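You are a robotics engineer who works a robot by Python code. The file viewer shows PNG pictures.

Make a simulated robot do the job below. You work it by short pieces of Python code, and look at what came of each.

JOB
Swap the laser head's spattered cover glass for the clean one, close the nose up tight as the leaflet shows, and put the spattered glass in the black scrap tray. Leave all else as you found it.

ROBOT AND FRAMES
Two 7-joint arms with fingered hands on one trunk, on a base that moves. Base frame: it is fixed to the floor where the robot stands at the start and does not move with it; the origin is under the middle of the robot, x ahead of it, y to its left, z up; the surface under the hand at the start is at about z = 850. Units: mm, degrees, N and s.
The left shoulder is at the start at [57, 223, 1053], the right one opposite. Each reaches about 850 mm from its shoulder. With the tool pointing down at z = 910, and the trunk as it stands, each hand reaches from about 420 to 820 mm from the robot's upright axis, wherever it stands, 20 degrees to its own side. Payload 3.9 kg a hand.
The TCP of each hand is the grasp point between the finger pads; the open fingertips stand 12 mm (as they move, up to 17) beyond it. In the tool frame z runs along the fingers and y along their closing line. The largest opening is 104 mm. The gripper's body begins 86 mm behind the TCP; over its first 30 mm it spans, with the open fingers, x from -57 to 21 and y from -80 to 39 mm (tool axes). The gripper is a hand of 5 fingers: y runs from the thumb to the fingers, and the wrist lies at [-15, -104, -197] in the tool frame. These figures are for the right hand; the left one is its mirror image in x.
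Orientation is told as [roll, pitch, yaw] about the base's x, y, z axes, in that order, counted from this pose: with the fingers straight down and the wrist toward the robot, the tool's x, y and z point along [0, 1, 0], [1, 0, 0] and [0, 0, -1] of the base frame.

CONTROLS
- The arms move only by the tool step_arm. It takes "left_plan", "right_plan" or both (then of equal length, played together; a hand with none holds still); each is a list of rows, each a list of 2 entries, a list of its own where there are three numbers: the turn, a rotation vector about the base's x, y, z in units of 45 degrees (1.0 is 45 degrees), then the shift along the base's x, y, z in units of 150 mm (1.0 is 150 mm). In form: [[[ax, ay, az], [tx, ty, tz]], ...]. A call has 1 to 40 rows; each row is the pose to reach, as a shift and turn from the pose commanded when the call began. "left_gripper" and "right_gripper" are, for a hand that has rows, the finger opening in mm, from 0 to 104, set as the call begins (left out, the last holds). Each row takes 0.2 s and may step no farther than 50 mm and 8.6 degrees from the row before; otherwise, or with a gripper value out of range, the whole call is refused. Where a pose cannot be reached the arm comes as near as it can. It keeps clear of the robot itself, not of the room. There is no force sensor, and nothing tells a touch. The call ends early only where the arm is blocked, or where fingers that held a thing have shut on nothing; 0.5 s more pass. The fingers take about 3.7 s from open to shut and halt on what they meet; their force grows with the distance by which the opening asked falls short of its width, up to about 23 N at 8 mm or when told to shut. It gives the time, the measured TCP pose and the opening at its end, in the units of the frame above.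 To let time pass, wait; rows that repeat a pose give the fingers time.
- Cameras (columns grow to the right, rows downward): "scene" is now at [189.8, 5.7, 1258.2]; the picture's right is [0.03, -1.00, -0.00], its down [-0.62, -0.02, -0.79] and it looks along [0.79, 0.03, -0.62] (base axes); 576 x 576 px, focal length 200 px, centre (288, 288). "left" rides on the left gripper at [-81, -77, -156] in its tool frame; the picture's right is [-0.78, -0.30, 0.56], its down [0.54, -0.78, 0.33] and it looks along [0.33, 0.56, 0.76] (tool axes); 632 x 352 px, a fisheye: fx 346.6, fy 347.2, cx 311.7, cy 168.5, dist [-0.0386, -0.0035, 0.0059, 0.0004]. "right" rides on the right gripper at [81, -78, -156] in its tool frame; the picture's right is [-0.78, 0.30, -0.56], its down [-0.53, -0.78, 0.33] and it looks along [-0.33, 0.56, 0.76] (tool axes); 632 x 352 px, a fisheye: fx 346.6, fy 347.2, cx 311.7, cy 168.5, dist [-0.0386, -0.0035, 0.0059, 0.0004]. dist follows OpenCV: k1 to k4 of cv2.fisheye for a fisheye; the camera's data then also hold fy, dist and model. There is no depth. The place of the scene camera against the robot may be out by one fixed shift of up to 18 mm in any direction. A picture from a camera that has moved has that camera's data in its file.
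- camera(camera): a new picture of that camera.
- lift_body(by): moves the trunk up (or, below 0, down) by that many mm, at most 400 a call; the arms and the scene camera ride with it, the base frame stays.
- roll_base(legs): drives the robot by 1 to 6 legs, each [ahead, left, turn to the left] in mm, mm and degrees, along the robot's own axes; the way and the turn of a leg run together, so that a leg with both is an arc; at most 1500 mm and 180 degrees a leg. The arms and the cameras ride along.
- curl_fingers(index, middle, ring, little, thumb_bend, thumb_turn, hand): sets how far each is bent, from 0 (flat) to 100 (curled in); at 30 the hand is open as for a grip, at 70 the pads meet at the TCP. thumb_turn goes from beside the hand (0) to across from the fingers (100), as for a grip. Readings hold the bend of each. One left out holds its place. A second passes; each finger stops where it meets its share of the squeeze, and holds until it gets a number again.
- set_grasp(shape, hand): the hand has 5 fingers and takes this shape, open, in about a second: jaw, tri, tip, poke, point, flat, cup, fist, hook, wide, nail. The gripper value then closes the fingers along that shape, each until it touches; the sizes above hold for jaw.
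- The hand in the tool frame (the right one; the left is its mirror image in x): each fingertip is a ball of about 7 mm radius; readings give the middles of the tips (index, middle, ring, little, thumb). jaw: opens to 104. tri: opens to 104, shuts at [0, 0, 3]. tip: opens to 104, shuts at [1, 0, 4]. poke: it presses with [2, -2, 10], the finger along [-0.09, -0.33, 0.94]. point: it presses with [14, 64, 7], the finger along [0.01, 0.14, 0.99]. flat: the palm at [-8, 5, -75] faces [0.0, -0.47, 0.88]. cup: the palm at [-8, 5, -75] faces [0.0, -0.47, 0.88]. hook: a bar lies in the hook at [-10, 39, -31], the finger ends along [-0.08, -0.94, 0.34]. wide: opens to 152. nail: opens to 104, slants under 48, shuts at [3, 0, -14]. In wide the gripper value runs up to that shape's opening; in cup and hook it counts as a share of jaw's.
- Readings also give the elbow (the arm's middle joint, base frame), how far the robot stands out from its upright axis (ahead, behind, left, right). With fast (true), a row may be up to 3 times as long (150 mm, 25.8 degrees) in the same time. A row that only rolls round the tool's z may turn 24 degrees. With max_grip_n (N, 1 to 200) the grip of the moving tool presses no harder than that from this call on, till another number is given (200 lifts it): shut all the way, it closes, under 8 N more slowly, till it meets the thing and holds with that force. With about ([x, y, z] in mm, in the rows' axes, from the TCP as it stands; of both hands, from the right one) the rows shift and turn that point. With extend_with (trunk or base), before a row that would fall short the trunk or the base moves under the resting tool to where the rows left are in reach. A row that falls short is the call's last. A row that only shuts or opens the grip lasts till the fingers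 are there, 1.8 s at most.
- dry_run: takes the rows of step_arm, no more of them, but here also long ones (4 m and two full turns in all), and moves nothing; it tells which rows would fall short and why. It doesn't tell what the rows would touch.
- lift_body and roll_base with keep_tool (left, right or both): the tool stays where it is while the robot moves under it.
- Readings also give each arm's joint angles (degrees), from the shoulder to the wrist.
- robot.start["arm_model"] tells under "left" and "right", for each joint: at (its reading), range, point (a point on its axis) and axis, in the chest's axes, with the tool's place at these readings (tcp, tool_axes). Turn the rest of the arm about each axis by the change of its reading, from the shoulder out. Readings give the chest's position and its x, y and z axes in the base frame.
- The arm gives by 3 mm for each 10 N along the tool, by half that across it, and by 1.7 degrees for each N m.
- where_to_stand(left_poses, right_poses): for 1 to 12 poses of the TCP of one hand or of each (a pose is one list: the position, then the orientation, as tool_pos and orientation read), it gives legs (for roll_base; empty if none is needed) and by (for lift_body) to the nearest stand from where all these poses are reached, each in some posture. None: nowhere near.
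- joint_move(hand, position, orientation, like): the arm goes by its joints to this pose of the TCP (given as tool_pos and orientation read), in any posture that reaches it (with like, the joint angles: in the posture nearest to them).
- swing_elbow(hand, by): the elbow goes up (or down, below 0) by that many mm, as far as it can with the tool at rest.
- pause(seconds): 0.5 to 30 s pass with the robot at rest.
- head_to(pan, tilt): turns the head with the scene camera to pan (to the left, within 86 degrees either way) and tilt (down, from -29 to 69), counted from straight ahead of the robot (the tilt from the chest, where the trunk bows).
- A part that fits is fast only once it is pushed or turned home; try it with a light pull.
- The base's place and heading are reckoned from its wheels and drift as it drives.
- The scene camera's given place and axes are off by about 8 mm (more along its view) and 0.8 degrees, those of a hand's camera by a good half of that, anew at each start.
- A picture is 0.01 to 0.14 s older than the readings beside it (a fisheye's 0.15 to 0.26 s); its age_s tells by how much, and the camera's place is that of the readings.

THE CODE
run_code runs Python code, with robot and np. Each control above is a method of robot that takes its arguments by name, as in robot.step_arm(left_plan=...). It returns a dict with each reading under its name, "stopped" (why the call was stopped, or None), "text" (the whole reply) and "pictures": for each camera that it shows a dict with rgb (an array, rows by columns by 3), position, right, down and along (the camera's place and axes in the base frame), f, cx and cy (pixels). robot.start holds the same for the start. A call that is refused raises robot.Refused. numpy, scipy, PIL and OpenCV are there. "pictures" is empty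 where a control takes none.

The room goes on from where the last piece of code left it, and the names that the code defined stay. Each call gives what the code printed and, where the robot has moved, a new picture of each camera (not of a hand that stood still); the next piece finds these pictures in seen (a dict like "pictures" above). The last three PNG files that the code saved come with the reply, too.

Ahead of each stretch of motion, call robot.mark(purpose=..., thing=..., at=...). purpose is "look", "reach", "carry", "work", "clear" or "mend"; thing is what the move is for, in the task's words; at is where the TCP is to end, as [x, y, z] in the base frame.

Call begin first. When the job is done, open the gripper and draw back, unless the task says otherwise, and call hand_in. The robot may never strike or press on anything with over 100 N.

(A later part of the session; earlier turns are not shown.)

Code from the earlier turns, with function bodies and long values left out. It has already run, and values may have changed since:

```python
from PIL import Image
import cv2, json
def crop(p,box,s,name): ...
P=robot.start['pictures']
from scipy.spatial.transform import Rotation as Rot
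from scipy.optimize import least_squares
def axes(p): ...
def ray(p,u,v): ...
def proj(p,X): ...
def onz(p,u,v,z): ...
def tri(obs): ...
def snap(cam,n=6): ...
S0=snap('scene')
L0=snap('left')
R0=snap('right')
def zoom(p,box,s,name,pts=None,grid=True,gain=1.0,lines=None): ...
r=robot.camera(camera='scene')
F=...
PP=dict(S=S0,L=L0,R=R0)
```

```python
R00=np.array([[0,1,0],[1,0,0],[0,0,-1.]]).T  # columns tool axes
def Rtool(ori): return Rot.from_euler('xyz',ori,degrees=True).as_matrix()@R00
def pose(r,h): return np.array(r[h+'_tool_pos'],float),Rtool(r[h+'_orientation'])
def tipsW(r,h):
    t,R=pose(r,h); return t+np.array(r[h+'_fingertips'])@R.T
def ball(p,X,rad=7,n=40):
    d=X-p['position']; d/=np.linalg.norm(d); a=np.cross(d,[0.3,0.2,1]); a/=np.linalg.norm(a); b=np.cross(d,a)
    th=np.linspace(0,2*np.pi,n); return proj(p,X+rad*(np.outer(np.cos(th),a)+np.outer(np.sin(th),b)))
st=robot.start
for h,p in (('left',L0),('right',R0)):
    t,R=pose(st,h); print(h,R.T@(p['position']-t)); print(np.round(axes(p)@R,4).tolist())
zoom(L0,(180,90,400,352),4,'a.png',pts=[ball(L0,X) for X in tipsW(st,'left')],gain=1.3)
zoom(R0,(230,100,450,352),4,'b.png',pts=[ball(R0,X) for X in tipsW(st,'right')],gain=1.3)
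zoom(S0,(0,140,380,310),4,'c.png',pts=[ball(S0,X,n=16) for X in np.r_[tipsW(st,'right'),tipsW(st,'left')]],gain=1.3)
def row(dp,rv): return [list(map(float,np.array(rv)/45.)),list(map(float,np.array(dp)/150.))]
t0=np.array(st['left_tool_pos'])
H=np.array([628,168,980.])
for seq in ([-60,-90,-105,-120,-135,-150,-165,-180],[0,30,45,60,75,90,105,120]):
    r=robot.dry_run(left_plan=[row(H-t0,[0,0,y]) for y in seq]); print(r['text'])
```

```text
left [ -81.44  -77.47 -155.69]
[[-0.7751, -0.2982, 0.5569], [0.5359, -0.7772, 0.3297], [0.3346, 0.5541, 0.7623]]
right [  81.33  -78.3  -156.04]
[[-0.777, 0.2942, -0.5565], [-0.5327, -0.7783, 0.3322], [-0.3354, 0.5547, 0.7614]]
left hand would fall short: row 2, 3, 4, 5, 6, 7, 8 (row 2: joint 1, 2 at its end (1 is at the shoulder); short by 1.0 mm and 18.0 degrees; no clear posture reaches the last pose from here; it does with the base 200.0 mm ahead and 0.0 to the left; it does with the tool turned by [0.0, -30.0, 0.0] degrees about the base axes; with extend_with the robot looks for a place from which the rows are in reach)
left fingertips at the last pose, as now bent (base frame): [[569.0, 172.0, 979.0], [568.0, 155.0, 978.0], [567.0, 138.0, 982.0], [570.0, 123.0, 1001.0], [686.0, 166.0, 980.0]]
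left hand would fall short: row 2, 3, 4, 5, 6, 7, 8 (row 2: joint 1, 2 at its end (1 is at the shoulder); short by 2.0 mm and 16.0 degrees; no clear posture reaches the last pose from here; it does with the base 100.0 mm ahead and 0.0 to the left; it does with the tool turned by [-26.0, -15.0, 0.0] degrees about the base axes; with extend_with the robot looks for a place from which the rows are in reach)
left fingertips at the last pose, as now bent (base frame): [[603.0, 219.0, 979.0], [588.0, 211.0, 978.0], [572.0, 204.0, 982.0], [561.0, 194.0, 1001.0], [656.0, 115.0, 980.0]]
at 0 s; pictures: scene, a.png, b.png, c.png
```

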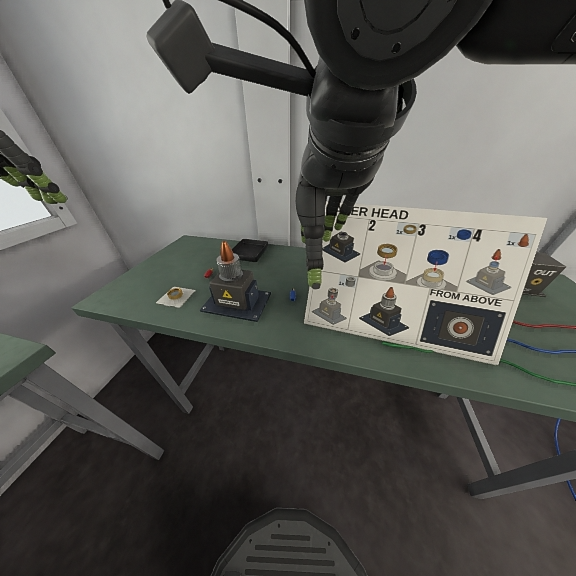

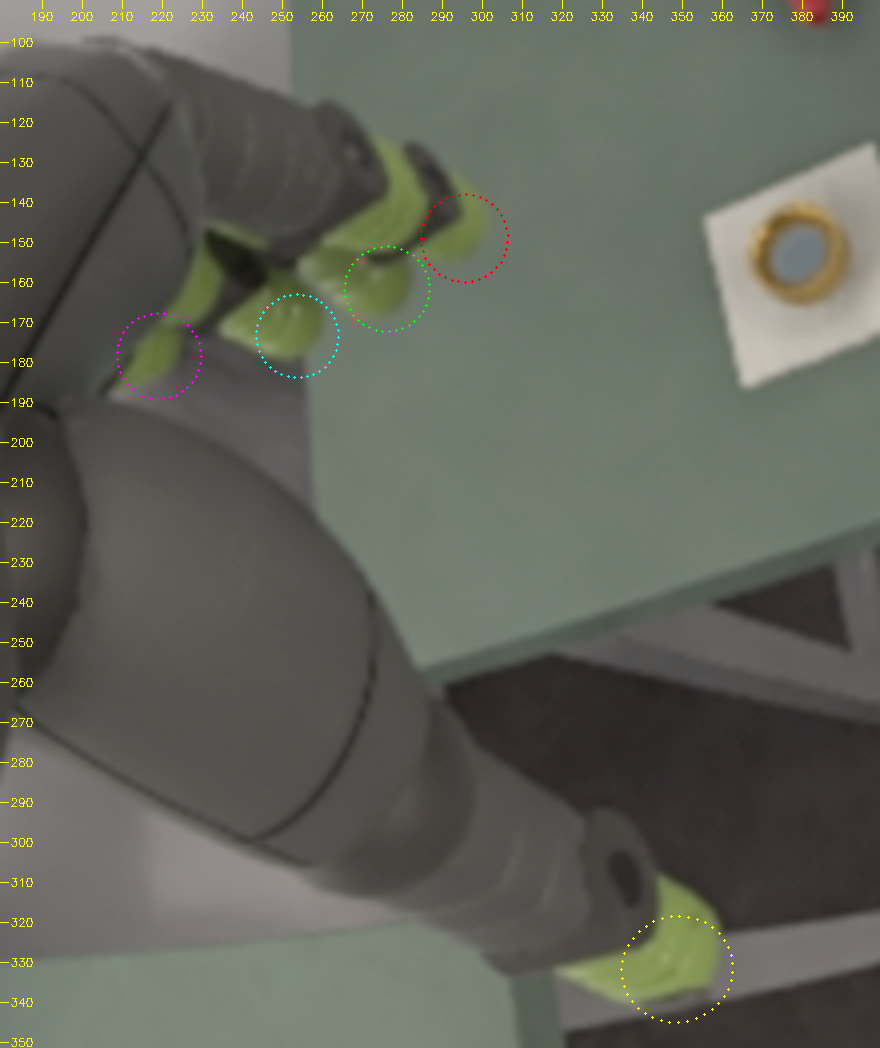

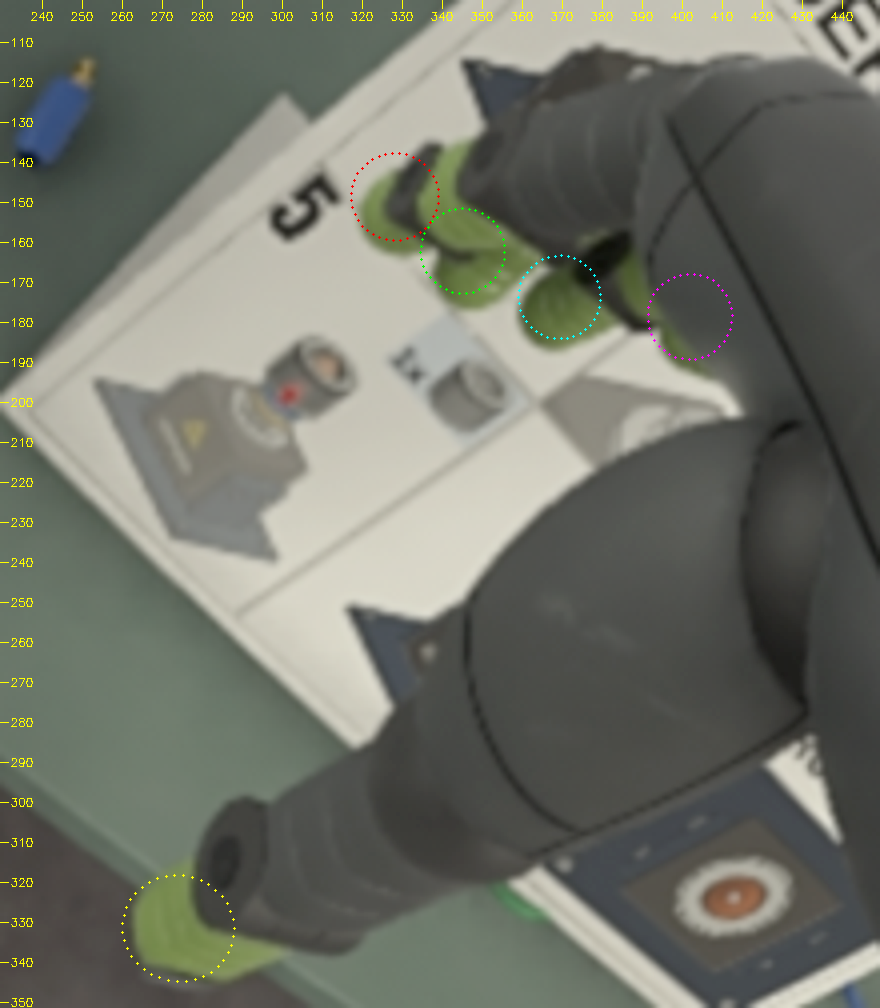

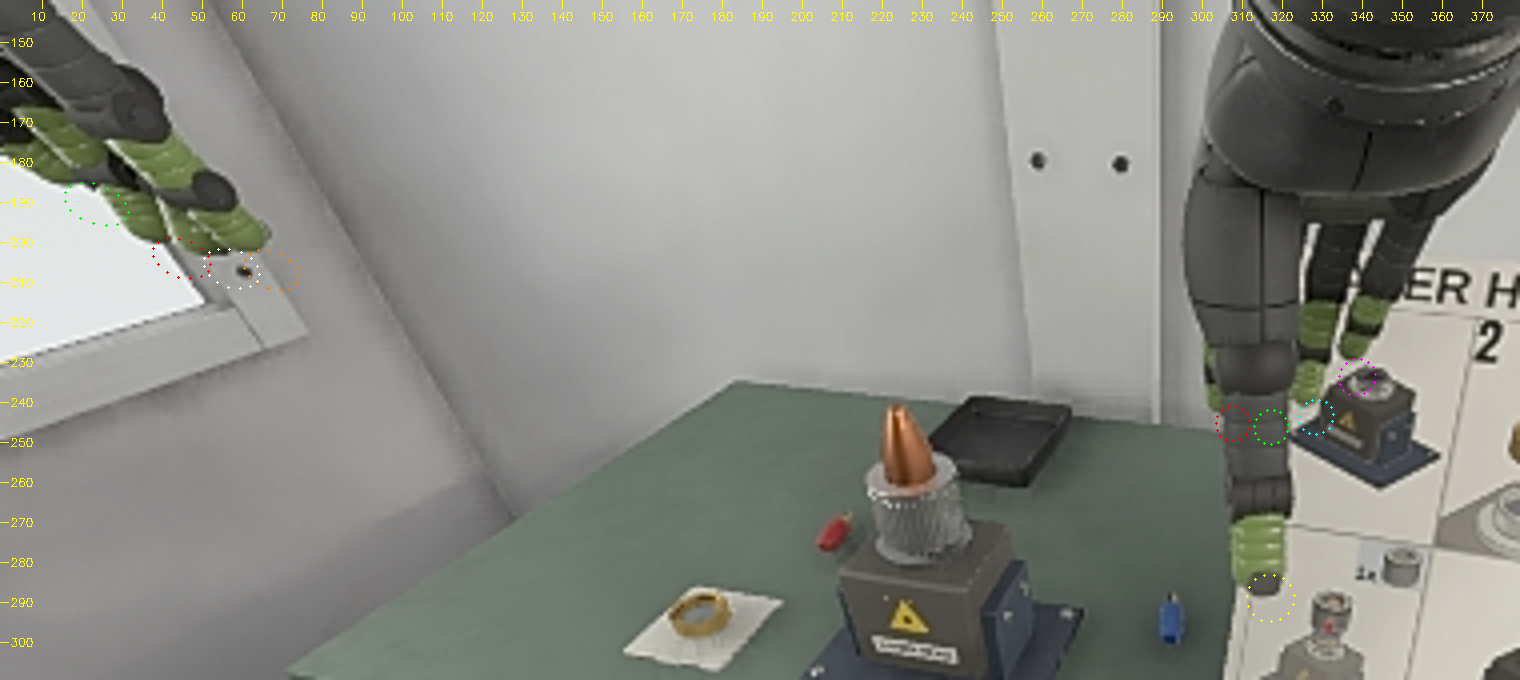

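```python
AM=robot.start['arm_model']
def fk(h,q,full=False):
    m=AM[h]; R=np.eye(3); t=np.zeros(3); pts=[]
    for i in range(7):
        a=np.array(m['axis'][i]); a=a/np.linalg.norm(a); p=np.array(m['point'][i])
        pts.append(R@p+t)
        Ri=Rot.from_rotvec(a*np.radians(q[i]-m['at'][i])).as_matrix()
        t=t+R@(p-Ri@p); R=R@Ri
    T=R@np.array(m['tcp'])+t; RR=R@np.array(m['tool_axes']).T
    return (T,RR,np.array(pts)) if full else (T,RR)
def chest(r): return np.array(r['chest position']),np.array(r['chest axes']).T
def ik(h,pos,ori,q0,ch,w=0.02,margin=4):
    c,C=ch; Rg=C.T@Rtool(ori); pg=C.T@(np.array(pos)-c)
    rg=np.array(AM[h]['range']); lo=rg[:,0]+margin; hi=rg[:,1]-margin
    q0=np.clip(q0,lo+.01,hi-.01)
    def f(q):
        T,R=fk(h,q); return np.r_[T-pg,np.degrees(Rot.from_matrix(R@Rg.T).as_rotvec())*3,w*(q-q0)]
    s=least_squares(f,q0,bounds=(lo,hi),max_nfev=60)
    return s.x,np.linalg.norm(s.fun[:6])
c,C=chest(st)
qL=np.array(st['left_joint angles'])
qalt=np.array([140,45,-110,80,100,-70,40.])
import time; t_=time.time()
for dx,dy,dz in [(0,0,0),(100,0,0),(100,0,-80),(100,0,80)]:
  for nm,qs in (('cur',qL),('alt',qalt)):
    ch=(c+[dx,dy,dz],C)
    q,e=ik('left',H,[0,0,-30],qs,ch); out=[]
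    q0=q.copy(); lim=[]
    for sg in (-1,1):
        q=q0.copy(); y=-30
        while abs(y)<200:
            q2,e2=ik('left',H,[0,0,y+sg*15],q,ch)
            if e2>1: break
            q=q2; y+=sg*15
        lim.append((y,q.round()))
    print((dx,dy,dz),nm,round(e,1),q0.round(),lim)
print(time.time()-t_)
```

```text
(0, 0, 0) cur 0.0 [-50. 143.  63.  82. 109. -50.  11.] [(-45, array([-55., 142.,  71.,  76., 117., -55., -13.])), (0, array([-62., 143.,  85.,  88.,  75., -73.,  54.]))]
(0, 0, 0) alt 0.0 [ 124.   39. -107.   82.  101.  -56.   12.] [(-105, array([ 110.,   15.,  -88.,   23.,  127., -103.,  -88.])), (105, array([ 123.,   -5., -139.,   32.,  115., -111.,  125.]))]
(100, 0, 0) cur 0.0 [-31. 137.  47. 107. 107. -42.  24.] [(-105, array([-59., 141.,  76.,  74., 141., -83., -73.])), (30, array([-54., 143.,  79., 108.,  75., -95.,  98.]))]
(100, 0, 0) alt 0.0 [ 133.   50. -110.  107.   95.  -56.   28.] [(-150, array([ 120.,   23., -109.,   53.,  145., -111., -115.])), (120, array([ 136.,    7., -133.,   68.,  126., -111.,  159.]))]
(100, 0, -80) cur 0.0 [-26. 138.  52. 100. 118. -52.  17.] [(-90, array([-49., 140.,  74.,  74., 143., -81., -56.])), (15, array([-34., 143.,  67., 103.,  91., -80.,  77.]))]
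(100, 0, -80) alt 0.0 [ 138.   48. -105.  100.  104.  -65.   23.] [(-135, array([ 128.,   22., -113.,   49.,  154., -111., -102.])), (105, array([ 146.,    5., -137.,   67.,  126., -111.,  139.]))]
(100, 0, 80) cur 0.0 [-39. 136.  43. 111.  91. -34.  35.] [(-105, array([-62., 140.,  67.,  78., 143., -73., -79.])), (30, array([-59., 143.,  72., 112.,  68., -88., 105.]))]
(100, 0, 80) alt 0.0 [ 126.   51. -115.  111.   84.  -48.   34.] [(-195, array([ 121.,   11., -131.,   55.,  140., -111., -163.])), (120, array([ 123.,   13., -122.,   72.,  114., -110.,  168.]))]
2.049798011779785
at 0 s; pictures: none, as the robot has not moved
```

```python
# rough fit of the scene camera to the hand cameras' points and the fingertips
pts=[];uv=[]
for k,o in F.items():
    if 'R' in o:
        pts.append(tri([(L0,*o['L']),(R0,*o['R'])])[0]); uv.append(o['S'])
TR=tipsW(st,'right');TL=tipsW(st,'left')
pts+= [TR[2],TR[3],TR[4],TL[0]]; uv+=[(326.3,236.5),(337.5,226),(314.5,282.5),(60.5,197.5)]
def pert(p,x):
    q=dict(p); A=axes(p); A2=(Rot.from_rotvec(np.radians(x[3:6])).as_matrix().T@A)
    q['position']=np.array(p['position'])+A.T@x[:3]; q['right'],q['down'],q['along']=A2; return q
s=least_squares(lambda x:np.r_[(proj(pert(S0,x),pts)-uv).ravel(),x[:3]/12,x[3:]/.8],np.zeros(6)); print(s.x,s.fun.round(1))
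S0c=pert(S0,s.x)
for n,(u,v,z) in dict(trayFR=(256,261,842),trayBR=(267,241,860),trayBL=(242,238.5,860),red=(208,273,848),blue=(292.3,294.5,848),tabFL=(72,308,842),tabF=(300,351,842),tabBL=(183,235,842),tabB=(290,246,842),leafBL=(304.5,323,842),leafBR=(498.5,365,842),tab2=(54,351,842)).items():
    print(n,onz(S0c,u,v,z))
print('trayFL',onz(L0,374,38,842),onz(L0,422,15,842))
print('leaf TL ray',[onz(R0,413,45,z) for z in (1000,1040,1080,1100)],'BL',onz(R0,229,200,842))
print('leaf TR ray',[onz(S0c,547,218,z) for z in (1000,1040,1080,1100)])
for ys in ([-120,-60,0,60],[-150,-90,-30,30,90]):
    print(robot.where_to_stand(left_poses=[[628,168,975,0,0,y] for y in ys]+[[652,362,856,0,0,-30],[850,160,880,0,0,-20]])['text'])
```

```text
[-1.61  7.55  0.52 -0.56  1.08 -0.17] [ 0.8 -0.2  0.2 -0.   0.1  0.   1.5  0.3 -0.2 -0.2  0.2 -0.6 -0.  -0.7  0.7  0.1  0.4  0.9  1.8  0.5 -0.5  0.7 -0.4  0.9 -1.3  1.3  0.2 -1.6 -1.5
 -0.4 -0.1  0.6  0.  -0.7  1.4 -0.2]
trayFR [863.47 142.73 842.  ]
trayBR [1004.91  112.96  860.  ]
trayBL [1025.71  227.94  860.  ]
red [765.99 298.08 848.  ]
blue [658.54  -0.47 848.  ]
tabFL [585.71 631.17 842.  ]
tabF [461.55 -19.46 842.  ]
tabBL [1091.29  529.45  842.  ]
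tabB [996.64  10.85 842.  ]
leafBL [548.57 -33.86 842.  ]
leafBR [ 437.56 -462.93  842.  ]
tab2 [446.07 551.65 842.  ]
trayFL [893.18 254.9  842.  ] [868.1  145.71 842.  ]
leaf TL ray [array([ 916.84, -161.42, 1000.  ]), array([ 833.42, -128.28, 1040.  ]), array([ 750.  ,  -95.15, 1080.  ]), array([ 708.29,  -78.59, 1100.  ])] BL [547.61 -30.13 842.  ]
leaf TR ray [array([ 947.56, -940.85, 1000.  ]), array([ 826.57, -790.33, 1040.  ]), array([ 705.58, -639.82, 1080.  ]), array([ 645.09, -564.56, 1100.  ])]
legs: [[225.0, 0.0, 0.0]]
by: 0.0
legs: [[225.0, 0.0, 0.0]]
by: 0.0
at 0 s; pictures: scene
```

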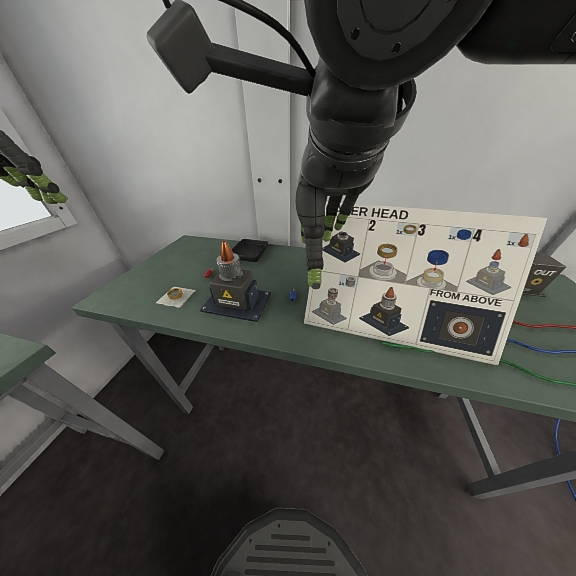

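```python
CAM={}
for h,p in (('left',L0),('right',R0)):
    t,R=pose(st,h); CAM[h]=(R.T@(p['position']-t),axes(p)@R)
def ori_of(R): return Rot.from_matrix(R@R00.T).as_euler('xyz',degrees=True)
def viewpose(target,az,el,dist,roll,uv=(170,170)):
    t,R=pose(st,'right'); d=R.T@ray(R0,*uv)[1]
    e=np.array([np.cos(np.radians(az))*np.cos(np.radians(el)),np.sin(np.radians(az))*np.cos(np.radians(el)),np.sin(np.radians(el))])
    upt=np.array([np.sin(np.radians(roll)),np.cos(np.radians(roll)),0])
    Rr,_=Rot.align_vectors([-e,[0,0,1]],[d,upt],weights=[1e4,1]); Rr=Rr.as_matrix()
    cam=np.array(target)+dist*e
    return cam-Rr@CAM['right'][0],ori_of(Rr),cam
qR=np.array(st['right_joint angles'])
B=np.array([170,0,0.])
ch=(c+B,C)
for az,el,dist,roll in [(215,25,310,20),(215,25,310,45),(225,25,310,45),(225,28,310,70),(235,28,310,70),(235,30,310,90),(225,35,310,45)]:
    T,o,cam=viewpose([628,168,965],az,el,dist,roll)
    q=qR.copy(); t,R=pose(st,'right'); t=t+B; rv=Rot.from_matrix(Rtool(o)@R.T).as_rotvec()
    for s_ in np.linspace(0,1,12)[1:]:
        q,e=ik('right',t+(T-t)*s_,ori_of(Rot.from_rotvec(rv*s_).as_matrix()@R),q,ch)
    pts=fk('right',q,True)[2]@C.T+ch[0]
    box=np.array([[x,y,z] for x in(-58,24) for y in (-68,74) for z in (-100,11)])@Rtool(o).T+T
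    print((az,el,dist,roll),'T',T.round(),'o',o.round(),'cam',cam.round(),'q',q.round(),round(e,1),'elb',pts[3].round(),'wr',pts[5].round(),'box',box.min(0).round(),box.max(0).round(),'rot',np.degrees(np.linalg.norm(rv)).round())
for dz in (0,60):
    ch=(c+B+[0,0,dz],C)
    q0,e=ik('left',H,[0,0,-30],qalt,ch)
    for sg in (-1,1):
        q=q0.copy(); y=-30
        while abs(y)<200:
            q2,e2=ik('left',H,[0,0,y+sg*15],q,ch)
            if e2>1: break
            q=q2; y+=sg*15
        print(dz,y,q.round(),(fk('left',q,True)[2][3]@C.T+ch[0]).round())
    for P_,y in (([925,190,865],0),([652,362,856],-30),([652,362,856],0),([628,168,1080],-120),([628,168,1080],90),([560,320,860],-30)):
        q,e=ik('left',P_,[0,0,y],q0,ch); print('  ',P_,y,q.round(),round(e,1))
```

```text
(215, 25, 310, 20) T [ 567.   27. 1005.] o [ 25. -38.  10.] cam [ 398.    7. 1096.] q [ 130.   28. -103.  140. -146.   71.  -58.] 35.7 elb [ 488. -361. 1199.] wr [ 428.  -77. 1111.] box [456. -82. 936.] [ 653.   63. 1130.] rot 48.0
(215, 25, 310, 45) T [546.  32. 975.] o [ 47. -24. -13.] cam [ 398.    7. 1096.] q [ 126.   14. -102.  140. -140.   92.  -24.] 47.7 elb [ 518. -285. 1195.] wr [ 393.  -32. 1082.] box [439. -90. 902.] [ 624.   71. 1084.] rot 51.0
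(225, 25, 310, 45) T [571.  20. 975.] o [ 47. -24.  -3.] cam [ 429.  -31. 1096.] q [ 116.   41. -103.  140. -157.   56.  -45.] 34.6 elb [ 480. -422. 1122.] wr [ 462. -125. 1067.] box [471. -95. 902.] [ 657.   48. 1084.] rot 52.0
(225, 28, 310, 70) T [545.  33. 964.] o [ 57.  -4. -16.] cam [ 434.  -26. 1111.] q [ 121.   29. -101.  140. -139.   71.  -21.] 44.1 elb [ 506. -364. 1157.] wr [ 434.  -78. 1087.] box [447. -99. 904.] [ 621.   73. 1044.] rot 59.0
(235, 28, 310, 70) T [570.  20. 964.] o [57. -4. -6.] cam [ 471.  -56. 1111.] q [ 108.   46.  -98.  140. -149.   51.  -38.] 20.3 elb [ 469. -443. 1087.] wr [ 469. -141. 1059.] box [ 489. -103.  904.] [ 645.   50. 1044.] rot 57.0
(235, 30, 310, 90) T [547.  31. 962.] o [ 62.  11. -15.] cam [ 474.  -52. 1120.] q [ 115.   39.  -98.  140. -135.   58.  -20.] 30.7 elb [ 487. -413. 1122.] wr [ 456. -114. 1082.] box [452. -99. 893.] [ 625.   68. 1043.] rot 66.0
(225, 35, 310, 45) T [ 573.   23. 1000.] o [ 39. -17.  -0.] cam [ 448.  -12. 1143.] q [ 125.   37.  -98.  140. -136.   63.  -50.] 11.7 elb [ 476. -405. 1167.] wr [ 445. -108. 1119.] box [481. -85. 938.] [ 657.   49. 1111.] rot 42.0
0 -210 [ 138.   15. -131.   79.  142. -111. -166.] [ 486.  295. 1242.]
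0 120 [ 145.   11. -135.   88.  133. -104.  168.] [ 464.  272. 1276.]
   [925, 190, 865] 0 [ 109.   19. -113.   47.   91.  -49.   33.] 0.0
   [652, 362, 856] -30 [ 126.   82. -120.  109.   95.  -49.   -4.] 0.0
   [652, 362, 856] 0 [ 128.   81. -121.  119.   67.  -57.   46.] 0.0
   [628, 168, 1080] -120 [ 118.   39.  -78.   77.  137. -104.  -65.] 0.0
   [628, 168, 1080] 90 [ 160.   12. -134.   90.  125. -105.  136.] 0.0
   [560, 320, 860] -30 [ 129.   95. -117.  131.   85.  -57.    8.] 0.0
60 -210 [ 125.   21. -118.   82.  131. -111. -157.] [ 514.  325. 1239.]
60 120 [ 143.    7. -143.   91.  135.  -93.  168.] [ 475.  250. 1328.]
   [925, 190, 865] 0 [ 103.   19. -112.   46.   86.  -45.   36.] 0.0
   [652, 362, 856] -30 [ 119.   80. -123.  108.   92.  -39.   -4.] 0.0
   [652, 362, 856] 0 [ 120.   79. -125.  118.   57.  -49.   52.] 0.0
   [628, 168, 1080] -120 [112.  43. -80.  84. 134. -98. -67.] 0.0
   [628, 168, 1080] 90 [ 154.   13. -133.   97.  122.  -99.  144.] 0.0
   [560, 320, 860] -30 [ 121.   94. -123.  130.   75.  -46.   10.] 0.0
at 0 s; pictures: none, as the robot has not moved
```

```python
def chest_at(bx,by,hd,dz=0):
    Rz=Rot.from_euler('z',hd,degrees=True).as_matrix(); return (Rz@c+[bx,by,dz],Rz@C),Rz
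bx,by,hd=115,20,-18
ch,Rz=chest_at(bx,by,hd)
for az,el,dist,roll in [(215,25,310,0),(215,25,310,20),(215,25,310,45),(220,25,300,30),(225,25,310,45),(225,28,310,70),(215,30,310,30)]:
    T,o,cam=viewpose([628,168,965],az,el,dist,roll)
    q=qR.copy(); t,R=pose(st,'right'); t=Rz@t+[bx,by,0]; R=Rz@R; rv=Rot.from_matrix(Rtool(o)@R.T).as_rotvec()
    for s_ in np.linspace(0,1,12)[1:]:
        q,e=ik('right',t+(T-t)*s_,ori_of(Rot.from_rotvec(rv*s_).as_matrix()@R),q,ch)
    pts=fk('right',q,True)[2]@ch[1].T+ch[0]
    box=np.array([[x,y,z] for x in(-58,24) for y in (-68,74) for z in (-30,11)])@Rtool(o).T+T
    print((az,el,dist,roll),'T',T.round(),'o',o.round(),'cam',cam.round(),'q',q.round(),round(e,1),'elb',pts[3].round(),'wr',pts[5].round(),'box',box.min(0).round(),box.max(0).round(),'rot',np.degrees(np.linalg.norm(rv)).round())
print('right tcp after roll',t)
q0,e=ik('left',H,[0,0,-30],qalt,ch); print(q0)
for sg in (-1,1):
    q=q0.copy(); y=-30
    while abs(y)<220:
        q2,e2=ik('left',H,[0,0,y+sg*15],q,ch)
        if e2>1: break
        q=q2; y+=sg*15
        if y%30==0: print(y,q.round(),(fk('left',q,True)[2][3]@ch[1].T+ch[0]).round())
for P_,y in (([935,190,865],0),([652,362,856],-30),([652,362,856],0),([628,168,1080],-150),([628,168,1080],60),([560,320,860],-30)):
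    q,e=ik('left',P_,[0,0,y],q0,ch); print('  ',P_,y,q.round(),round(e,1))
```

```text
(215, 25, 310, 0) T [ 578.   33. 1033.] o [ -0. -42.  35.] cam [ 398.    7. 1096.] q [ 118.   20.  -96.  123. -159.   47.  -88.] 0.0 elb [ 355. -393. 1151.] wr [ 414.  -99. 1109.] box [506. -55. 979.] [ 662.   89. 1105.] rot 67.0
(215, 25, 310, 20) T [ 567.   27. 1005.] o [ 25. -38.  10.] cam [ 398.    7. 1096.] q [  91.   20.  -77.  127. -160.   63.  -91.] 0.3 elb [ 370. -394. 1012.] wr [ 397. -100. 1078.] box [489. -46. 936.] [ 653.   63. 1080.] rot 57.0
(215, 25, 310, 45) T [546.  32. 975.] o [ 47. -24. -13.] cam [ 398.    7. 1096.] q [ 110.   17.  -97.  131. -160.   69.  -43.] 8.0 elb [ 375. -382. 1108.] wr [ 372.  -83. 1059.] box [469. -45. 902.] [ 624.   71. 1040.] rot 53.0
(220, 25, 300, 30) T [578.  28. 988.] o [ 35. -33.   4.] cam [ 420.   -7. 1092.] q [  90.   22.  -80.  124. -160.   56.  -83.] 0.1 elb [ 363. -403. 1007.] wr [ 417. -110. 1060.] box [500. -41. 916.] [ 666.   58. 1060.] rot 57.0
(225, 25, 310, 45) T [571.  20. 975.] o [ 47. -24.  -3.] cam [ 429.  -31. 1096.] q [  96.   26.  -88.  125. -160.   50.  -63.] 0.0 elb [ 351. -422. 1035.] wr [ 418. -126. 1047.] box [493. -45. 902.] [ 657.   48. 1040.] rot 57.0
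(225, 28, 310, 70) T [545.  33. 964.] o [ 57.  -4. -16.] cam [ 434.  -26. 1111.] q [ 105.   22.  -95.  129. -155.   59.  -32.] 0.0 elb [ 365. -404. 1080.] wr [ 389. -103. 1050.] box [466. -43. 904.] [ 621.   73. 1006.] rot 57.0
(215, 30, 310, 30) T [ 561.   29. 1004.] o [ 32. -29.   1.] cam [ 408.   14. 1120.] q [ 117.   19.  -97.  127. -153.   59.  -59.] 0.0 elb [ 362. -387. 1146.] wr [ 394.  -90. 1094.] box [483. -37. 936.] [ 646.   57. 1073.] rot 50.0
right tcp after roll [ 524.76 -135.96 1111.3 ]
[ 142.57   77.4  -111.77  124.23   87.66  -71.4    36.38]
-60 [ 138.   78. -110.  115.  108.  -67.   -6.] [ 404.  494. 1101.]
-90 [ 132.   73. -107.  102.  127.  -75.  -43.] [ 429.  476. 1110.]
-120 [ 126.   64. -104.   91.  137.  -90.  -73.] [ 465.  442. 1121.]
-150 [ 122.   55. -102.   82.  139. -106.  -98.] [ 498.  401. 1128.]
-180 [ 137.   42. -129.   79.  145. -111. -133.] [ 502.  349. 1196.]
-210 [ 144.   32. -142.   82.  141. -111. -164.] [ 493.  303. 1241.]
0 [ 144.   69. -113.  128.   77.  -85.   75.] [ 428.  468. 1140.]
30 [ 143.   58. -115.  125.   80. -100.  107.] [ 459.  423. 1178.]
60 [ 141.   48. -117.  116.   91. -111.  135.] [ 483.  377. 1201.]
90 [ 145.   38. -129.  104.  109. -111.  157.] [ 485.  332. 1236.]
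   [935, 190, 865] 0 [ 109.   39. -113.   48.   88.  -51.   33.] 0.0
   [652, 362, 856] -30 [ 136.  105. -118.  110.   87.  -63.   -6.] 0.0
   [652, 362, 856] 0 [ 133.  104. -118.  120.   64.  -69.   38.] 0.0
   [628, 168, 1080] -150 [ 147.   44. -129.   71.  157. -111. -105.] 0.1
   [628, 168, 1080] 60 [ 159.   41. -125.  105.  102. -111.  123.] 0.0
   [560, 320, 860] -30 [ 133.  118. -111.  132.   82.  -70.    4.] 0.0
at 0 s; pictures: none, as the robot has not moved
```

```python
robot.mark(purpose='reach',thing='laser head',at=[623,215,1172])
r=robot.roll_base(legs=[[97,24,-18]]); print(r['text']); last=r
S1=snap('scene');L1=snap('left');R1=snap('right'); st1=r
```

```text
t: 1.9
left_tool_pos: [623.7, 211.3, 1172.5]
left_orientation: [0.0, 0.2, -18.0]
left_finger_gap: 103.9
left_shape: jaw
left_bend: [30.0, 30.0, 30.0, 30.0, 30.0, 97.0]
left_fingertips: [[-5.7, 58.5, 4.0], [10.7, 59.4, 3.8], [28.2, 59.9, 0.3], [42.8, 57.7, -19.0], [0.7, -58.9, 1.9]]
left_joint angles: [4.7, 122.3, 40.5, 98.0, 112.8, -81.4, 28.0]
left_elbow: [335.3, 448.9, 1236.8]
right_tool_pos: [508.8, -147.5, 1110.9]
right_orientation: [-0.1, 0.1, -18.0]
right_finger_gap: 103.6
right_shape: jaw
right_bend: [30.0, 30.0, 30.0, 30.0, 30.0, 97.0]
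right_fingertips: [[5.5, 57.6, 2.6], [-10.5, 58.4, 4.5], [-28.7, 59.0, 0.0], [-42.4, 56.6, -18.3], [-0.5, -59.6, 1.9]]
right_joint angles: [146.9, 23.1, -95.2, 104.4, -80.9, 86.7, -99.4]
right_elbow: [250.2, -393.3, 1276.4]
trunk travel left (down, up): [-177.0, 215.0]
robot x, y, heading: [101.6, 9.6, -18.1]
stands out: [513.0, 423.0, 572.0, 391.0]
chest position: [119.1, 3.6, 1058.2]
chest axes: [[0.9373, -0.3065, -0.1659], [0.3106, 0.9505, -0.0014], [0.1581, -0.0502, 0.9861]]
head pan, tilt: [1.9, 28.6]
at 2 s; pictures: scene, right, left
```

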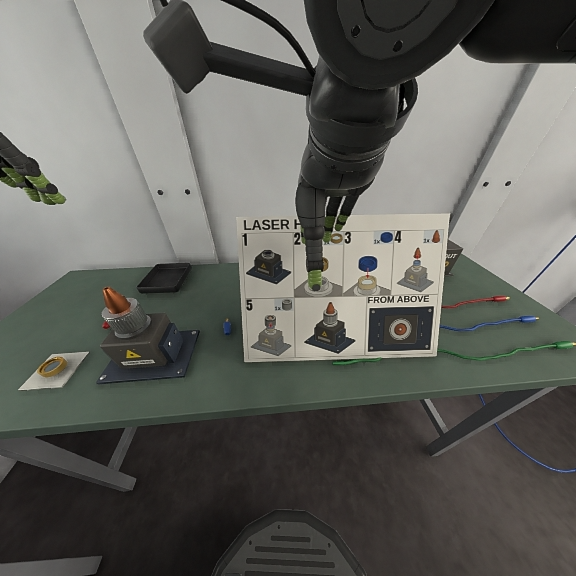

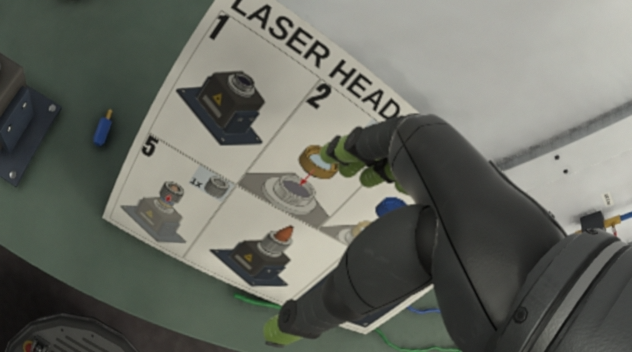

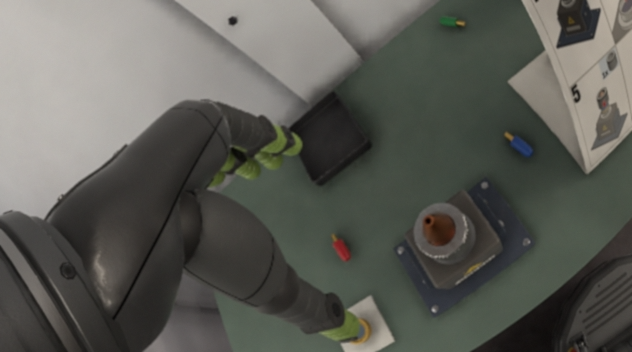

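```python
zoom(S1,(10,255,240,400),6,'a.png',gain=1.3)
zoom(L1,(380,160,560,330),7,'b.png',gain=1.3)
zoom(R1,(90,0,420,320),4,'c.png',gain=1.1)
print('leaf TL',tri([(R0,413,45),(pert(S1,s.x),236.5,217)]),'BL',tri([(R1,102,217),(L1,587,174)]))
print('leaf TR',tri([(S0c,547,218),(pert(S1,s.x),449.5,213.5)]))
```

```text
leaf TL (array([ 663.8 ,  -60.86, 1121.11]), [array([-0.2,  0.1]), array([ 0. , -0.1])]) BL (array([545.69, -26.72, 849.07]), [array([ 0.1, -0.2]), array([0.1, 0.2])])
leaf TR (array([ 573.88, -474.18, 1121.89]), [array([-1.7,  0.9]), array([ 1.2, -0.9])])
at 2 s; pictures: a.png, b.png, c.png
```

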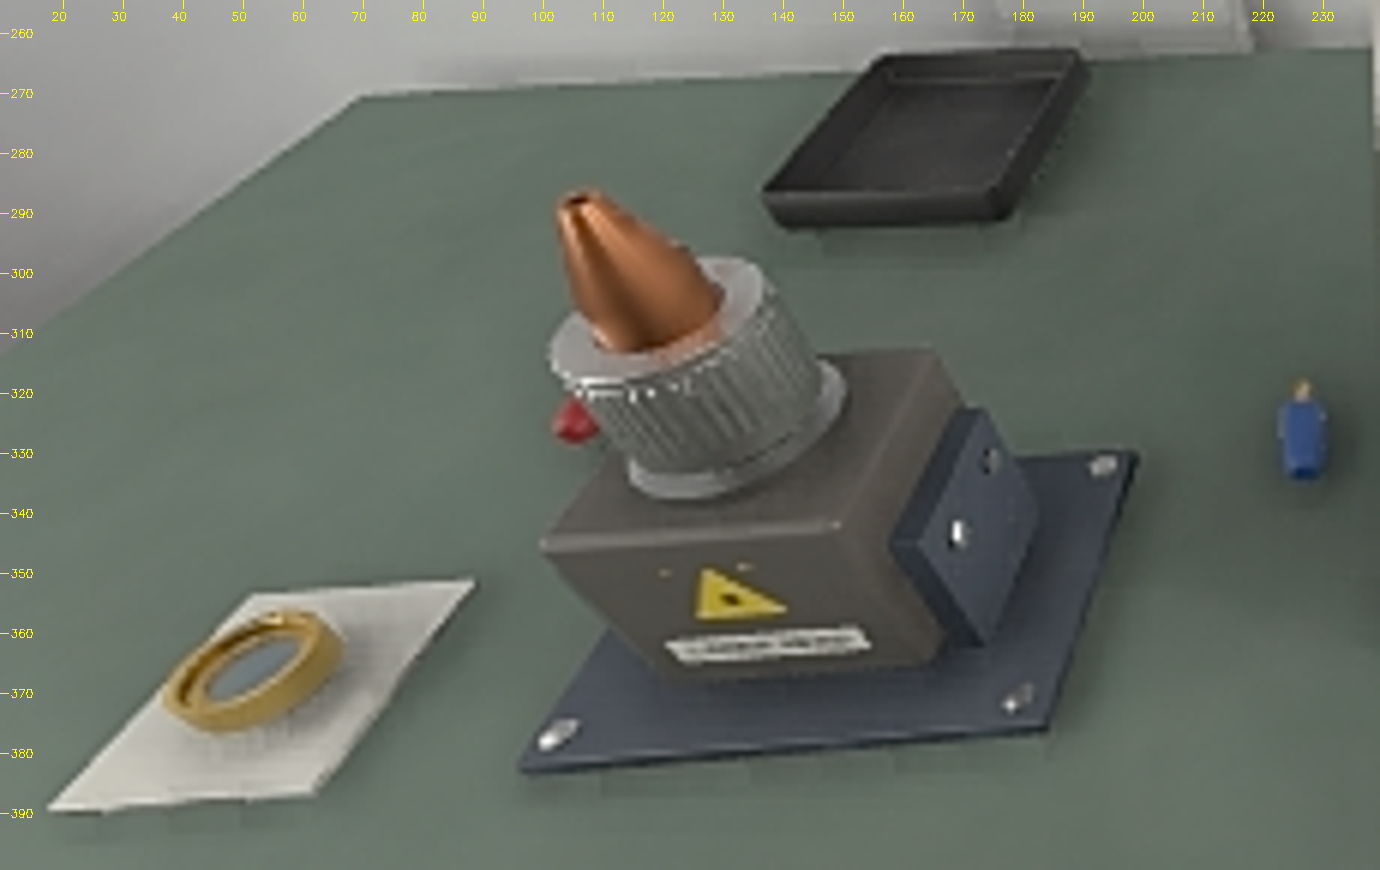

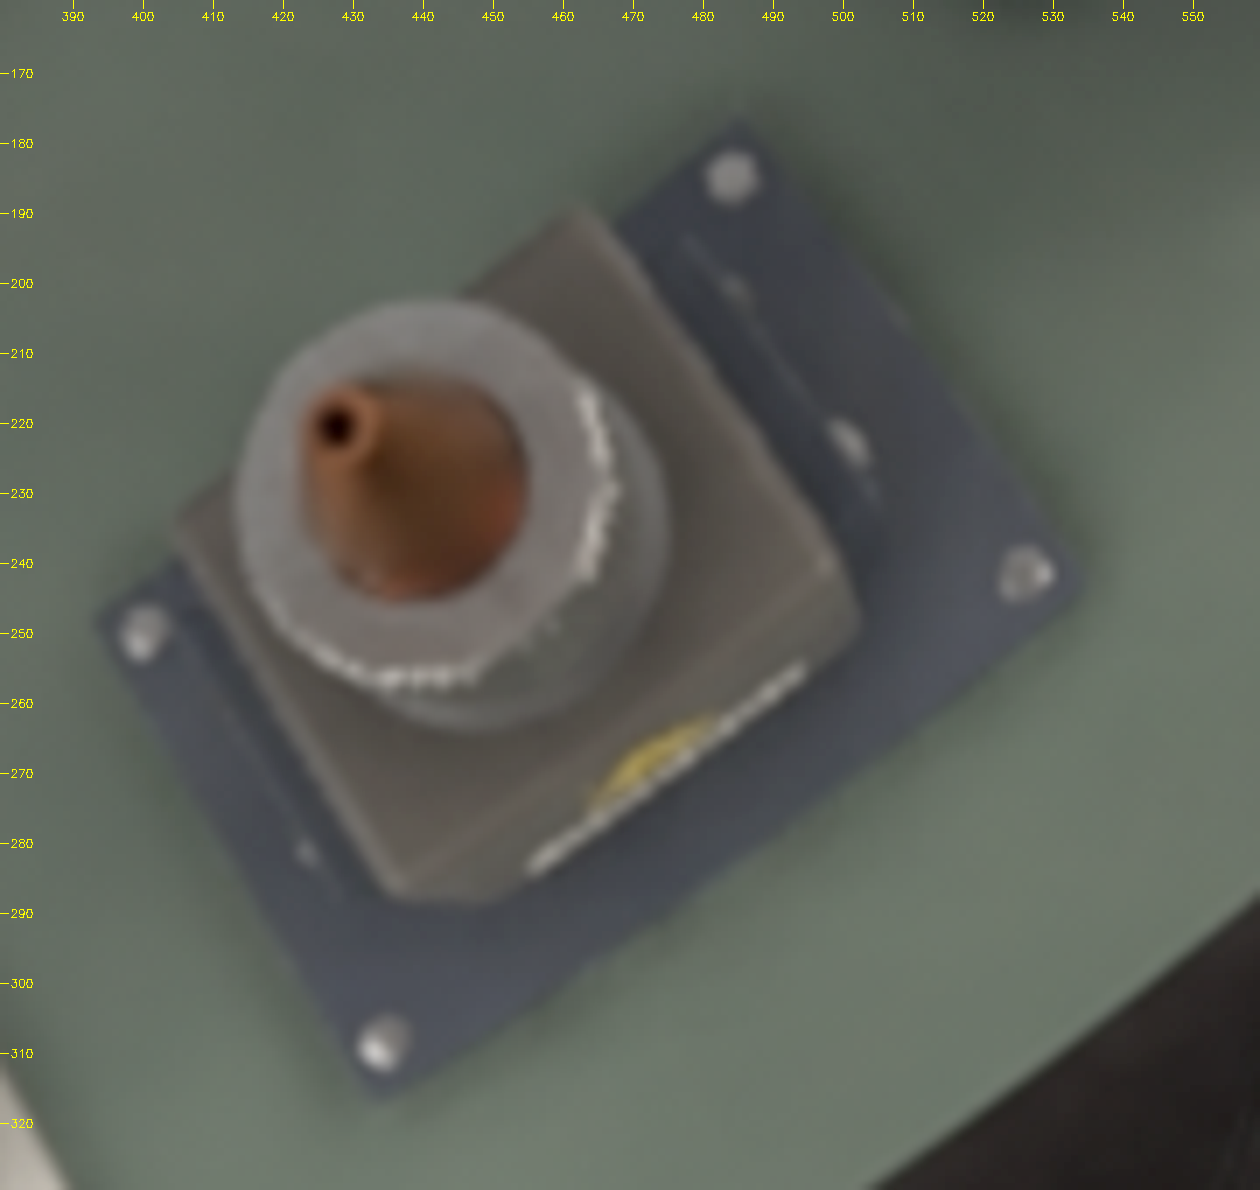

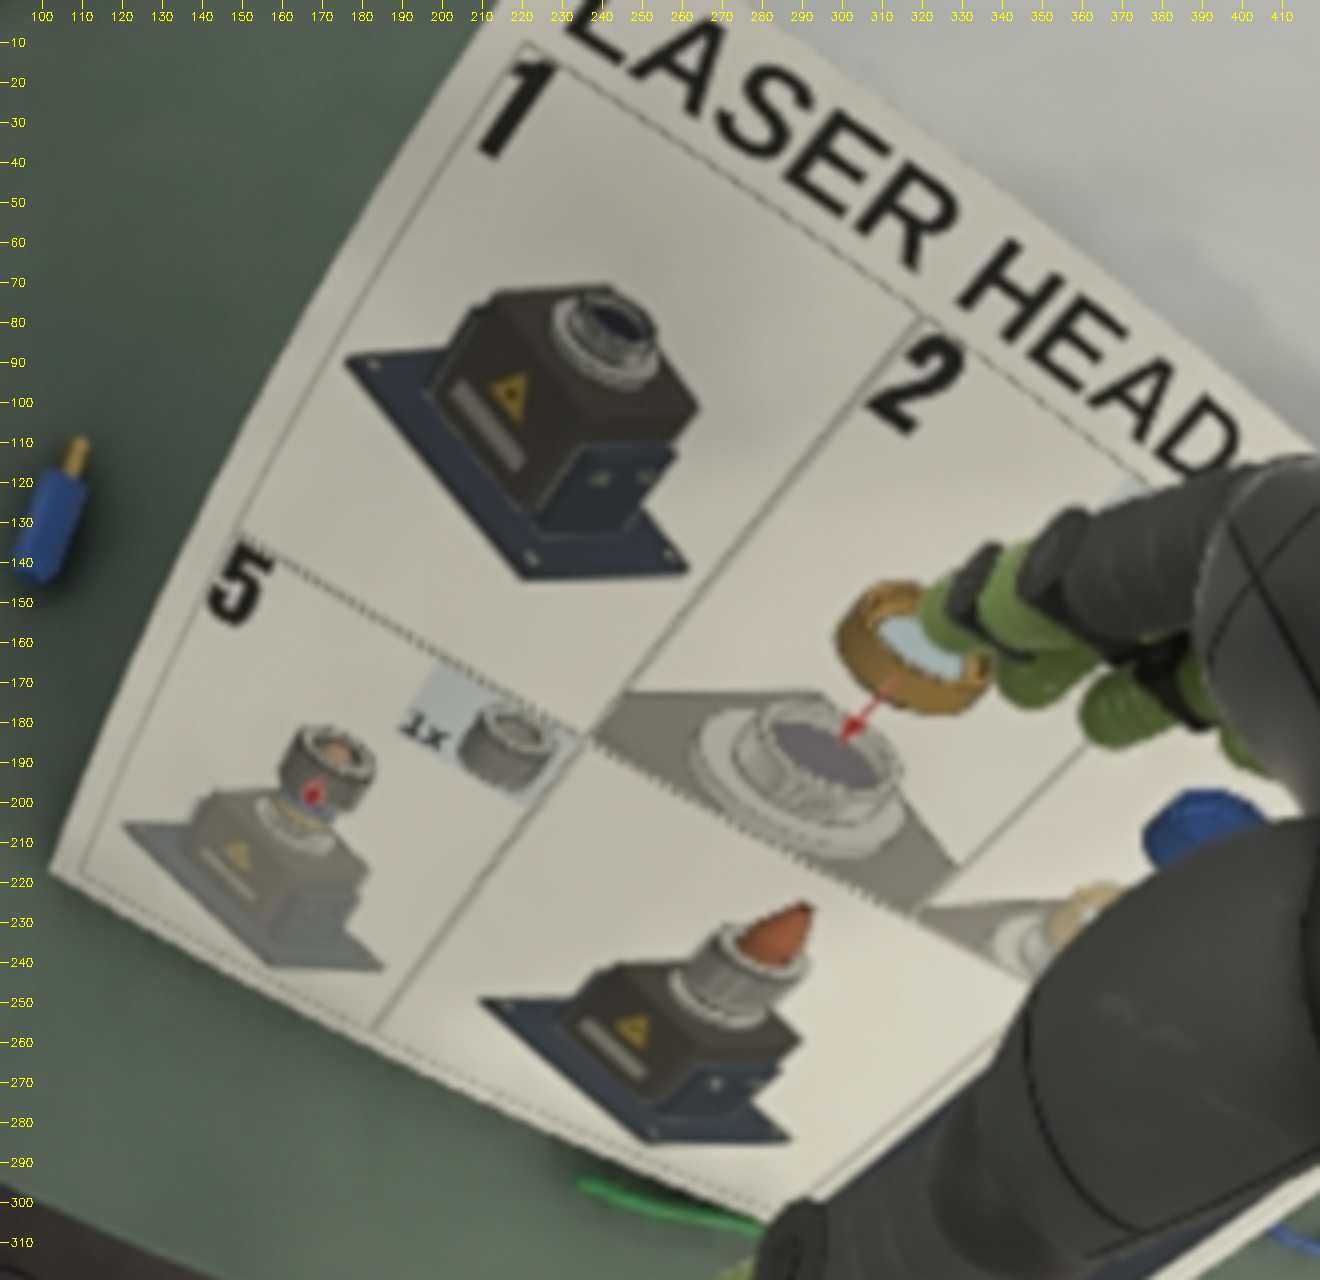

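```python
BLp=np.array([546,-27,845.]);TLp=np.array([664,-61,1121.]);TRp=np.array([560,-480,1121.]);BRp=BLp+TRp-TLp
leaf=np.array([BLp+a*(TLp-BLp)+b*(BRp-BLp) for a in np.linspace(0,1,30) for b in np.linspace(0,1,40)])
from scipy.spatial import cKDTree
leafT=cKDTree(leaf)
# spheres for the right hand in the tool frame
HS=[([6,59,3],10),([-11,59,4],10),([-28,60,0],10),([-43,57,-19],10),([0,-60,2],10),([10,62,-35],14),([-15,62,-35],14),([-45,55,-50],14),([10,35,-85],18),([-15,35,-85],18),([-45,25,-95],18),([0,-45,-50],18),([-15,-20,-110],42),([-15,-60,-150],48),([-15,-104,-197],60),([81,-78,-165],35)]
HP=np.array([h[0] for h in HS],float);HRad=np.array([h[1] for h in HS])
def clear_leaf(T,R): return (leafT.query(HP@R.T+T)[0]-HRad).min()
def clear_left(T,R):
    W=HP@R.T+T; rr=np.hypot(W[:,0]-628,W[:,1]-168)
    d1=rr-95-HRad; d2=np.hypot(np.maximum(rr-160,0),np.maximum(1085-W[:,2],0))-HRad
    return min(d1.min(),d2.min())
ch=chest(st1); qR=np.array(st1['right_joint angles'])
for az,el,dist,roll,uv in [(215,25,310,20,(170,170)),(215,25,310,35,(170,170)),(215,22,310,35,(170,170)),(220,22,320,35,(170,170)),(220,22,320,50,(170,170)),(225,22,320,35,(190,190)),(222,20,320,40,(180,190)),(225,25,330,45,(180,190))]:
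    T,o,cam=viewpose([628,168,970],az,el,dist,roll,uv)
    q=qR.copy(); t,R=pose(st1,'right'); rv=Rot.from_matrix(Rtool(o)@R.T).as_rotvec(); cl=[]
    for s_ in np.linspace(0,1,12)[1:]:
        Rs=Rot.from_rotvec(rv*s_).as_matrix()@R; q,e=ik('right',t+(T-t)*s_,ori_of(Rs),q,ch); cl.append(clear_leaf(t+(T-t)*s_,Rs))
    d=robot.dry_run(right_plan=[row(T-t,np.degrees(rv))])
    print((az,el,dist,roll),'T',T.round(),'o',o.round(),'cam',cam.round(),'q',q.round(),round(e,1),'leaf',round(min(cl)),round(cl[-1]),'left',round(clear_left(T,Rtool(o))),d['text'][:130].split('\n')[0])
q,e=ik('left',[628,168,1115],[0,0,-90],np.array([132,73,-107,102,127,-75,-43.]),ch);print(q,e)
```

```text
(215, 25, 310, 20) T [ 567.   27. 1010.] o [ 25. -38.  10.] cam [ 398.    7. 1101.] q [ 102.   18.  -86.  123. -160.   59.  -81.] 0.1 leaf 15 27 left -6 every row is in reach
(215, 25, 310, 35) T [555.  29. 991.] o [ 39. -30.  -5.] cam [ 398.    7. 1101.] q [ 101.   17.  -87.  126. -160.   65.  -65.] 4.8 leaf 11 17 left 20 every row is in reach
(215, 22, 310, 35) T [554.  28. 984.] o [ 42. -32.  -6.] cam [ 393.    3. 1086.] q [  94.   18.  -82.  126. -160.   65.  -72.] 15.3 leaf 9 15 left 26 right hand would fall short: row 1 (row 1: joint 5 at its end (1 is at the shoulder); short by 12.0 mm and 3.0 degrees; another po
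(220, 22, 320, 35) T [559.  16. 988.] o [ 42. -32.  -1.] cam [ 401.  -23. 1090.] q [  63.   12.  -55.  125. -160.   65. -108.] 3.3 leaf 1 5 left 24 every row is in reach
(220, 22, 320, 50) T [546.  22. 972.] o [ 52. -22. -12.] cam [ 401.  -23. 1090.] q [  72.   17.  -66.  127. -160.   66.  -80.] 11.0 leaf 2 2 left 49 right hand would fall short: row 1 (row 1: joint 5 at its end (1 is at the shoulder); short by 8.0 mm and 2.0 degrees; another pos
(225, 22, 320, 35) T [572.  24. 995.] o [ 46. -34.   4.] cam [ 418.  -42. 1090.] q [  81.   22.  -73.  120. -160.   43.  -87.] 0.0 leaf -4 -4 left 16 every row is in reach
(222, 20, 320, 40) T [563.  22. 985.] o [ 51. -32.  -5.] cam [ 405.  -33. 1079.] q [  39.   -5.  -38.  124. -160.   64. -135.] 3.2 leaf -4 -2 left 29 every row is in reach
(225, 25, 330, 45) T [562.  15. 997.] o [ 50. -26.  -4.] cam [ 417.  -43. 1109.] q [  92.   25.  -82.  124. -160.   49.  -67.] 0.0 leaf -4 -4 left 24 every row is in reach
[ 142.1    62.64 -101.46   83.29  134.    -91.86  -41.52] 0.006182095614379843
at 2 s; pictures: scene
```

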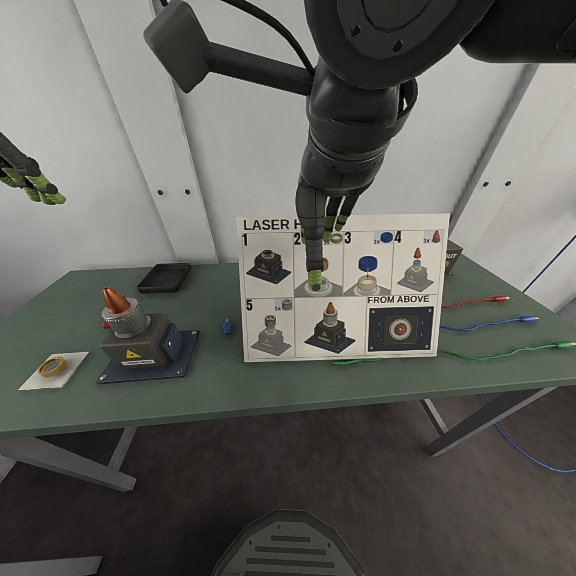

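```python
rng=np.random.default_rng(0); cand=[]
t,R=pose(st1,'right')
for i in range(12000):
    az,el,dist,roll=rng.uniform(185,240),rng.uniform(12,34),rng.uniform(220,340),rng.uniform(-40,130); uv=(rng.uniform(70,250),rng.uniform(85,270))
    T,o,cam=viewpose([628,168,970],az,el,dist,roll,uv); Rr=Rtool(o)
    W=HP@Rr.T+T
    if (W[:,2]-HRad).min()<885: continue
    a,b=clear_leaf(T,Rr),clear_left(T,Rr)
    if a<45 or b<35: continue
    fwd=((W-ch[0])@ch[1][:,0]-HRad).min()
    if fwd<170: continue
    rot=np.degrees(Rot.from_matrix(Rr@R.T).magnitude())
    cand.append((dist+4*el+0.5*rot,az,el,dist,roll,uv,T,o,cam,a,b,fwd,rot))
cand.sort(key=lambda x:x[0]); print(len(cand)); n=0; good=[]
for cd in cand[:260]:
    _,az,el,dist,roll,uv,T,o,cam,a,b,fwd,rot=cd
    q=qR.copy(); rv=Rot.from_matrix(Rtool(o)@R.T).as_rotvec()
    for s_ in (.33,.66,1):
        Rs=Rot.from_rotvec(rv*s_).as_matrix()@R; q,e=ik('right',t+(T-t)*s_,ori_of(Rs),q,ch,margin=8)
    if e<1:
        good.append(cd); print(np.round([az,el,dist,roll,*uv]),'T',T.round(),'o',o.round(),'cam',cam.round(),'q',q.round(),'leaf',round(a),'left',round(b),'fwd',round(fwd),'rot',round(rot)); n+=1
        if n>11: break
```

```text
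18
[235.  31. 291. 126. 133. 103.] T [481.  69. 958.] o [ 60.  44. -25.] cam [ 484.  -37. 1118.] q [ 110.   16.  -92.  123. -113.   50.  -13.] leaf 61 left 48 fwd 219 rot 76
[234.  31. 298. 130.  77. 117.] T [461.  48. 953.] o [ 46.  47. -39.] cam [ 478.  -38. 1125.] q [122.  15. -96. 124. -98.  52. -10.] leaf 66 left 67 fwd 202 rot 73
[233.  32. 296. 114. 157. 104.] T [490.  67. 963.] o [ 61.  36. -21.] cam [ 476.  -31. 1128.] q [ 109.   16.  -91.  123. -118.   52.  -18.] leaf 56 left 40 fwd 218 rot 71
[224.  29. 314.  98. 182. 136.] T [498.  67. 964.] o [ 66.  20. -24.] cam [ 429.  -22. 1120.] q [ 103.   13.  -91.  129. -144.   66.  -10.] leaf 51 left 37 fwd 183 rot 70
[225.  33. 301. 114. 156.  98.] T [473.  82. 969.] o [ 59.  36. -28.] cam [ 451.  -11. 1136.] q [ 114.   11.  -91.  126. -120.   60.   -3.] leaf 81 left 46 fwd 178 rot 72
[231.  30. 314. 127. 104. 175.] T [481.  43. 956.] o [ 55.  41. -43.] cam [ 457.  -45. 1126.] q [ 117.   13.  -94.  128. -117.   63.    7.] leaf 54 left 82 fwd 178 rot 78
[237.  24. 334. 126. 213. 124.] T [491.  59. 985.] o [86. 38. -9.] cam [ 463.  -89. 1105.] q [  88.   23.  -80.  129. -138.   48.  -12.] leaf 58 left 38 fwd 225 rot 90
[240.  27. 335. 121. 117.  94.] T [468.  13. 961.] o [ 60.  41. -17.] cam [ 478.  -89. 1124.] q [ 112.   28.  -94.  127. -102.   44.  -33.] leaf 46 left 94 fwd 240 rot 72
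[238.  28. 329. 120. 214. 108.] T [490.  59. 989.] o [79. 35. -7.] cam [ 472.  -78. 1123.] q [  95.   23.  -83.  126. -127.   44.  -23.] leaf 61 left 36 fwd 236 rot 83
[236.  27. 338. 122. 136. 109.] T [466.  30. 965.] o [ 66.  40. -20.] cam [ 458.  -82. 1121.] q [ 106.   26.  -89.  131. -118.   50.  -16.] leaf 55 left 83 fwd 213 rot 76
[227.  30. 325.  99. 204. 128.] T [494.  64. 981.] o [ 67.  21. -18.] cam [ 435.  -35. 1135.] q [ 102.   17.  -87.  129. -140.   60.  -17.] leaf 56 left 36 fwd 196 rot 70
[238.  31. 320. 125. 137.  88.] T [469.  41. 977.] o [ 60.  45. -19.] cam [ 485.  -64. 1137.] q [115.  23. -93. 124. -99.  44. -27.] leaf 60 left 73 fwd 232 rot 74
at 2 s; pictures: none, as the robot has not moved
```

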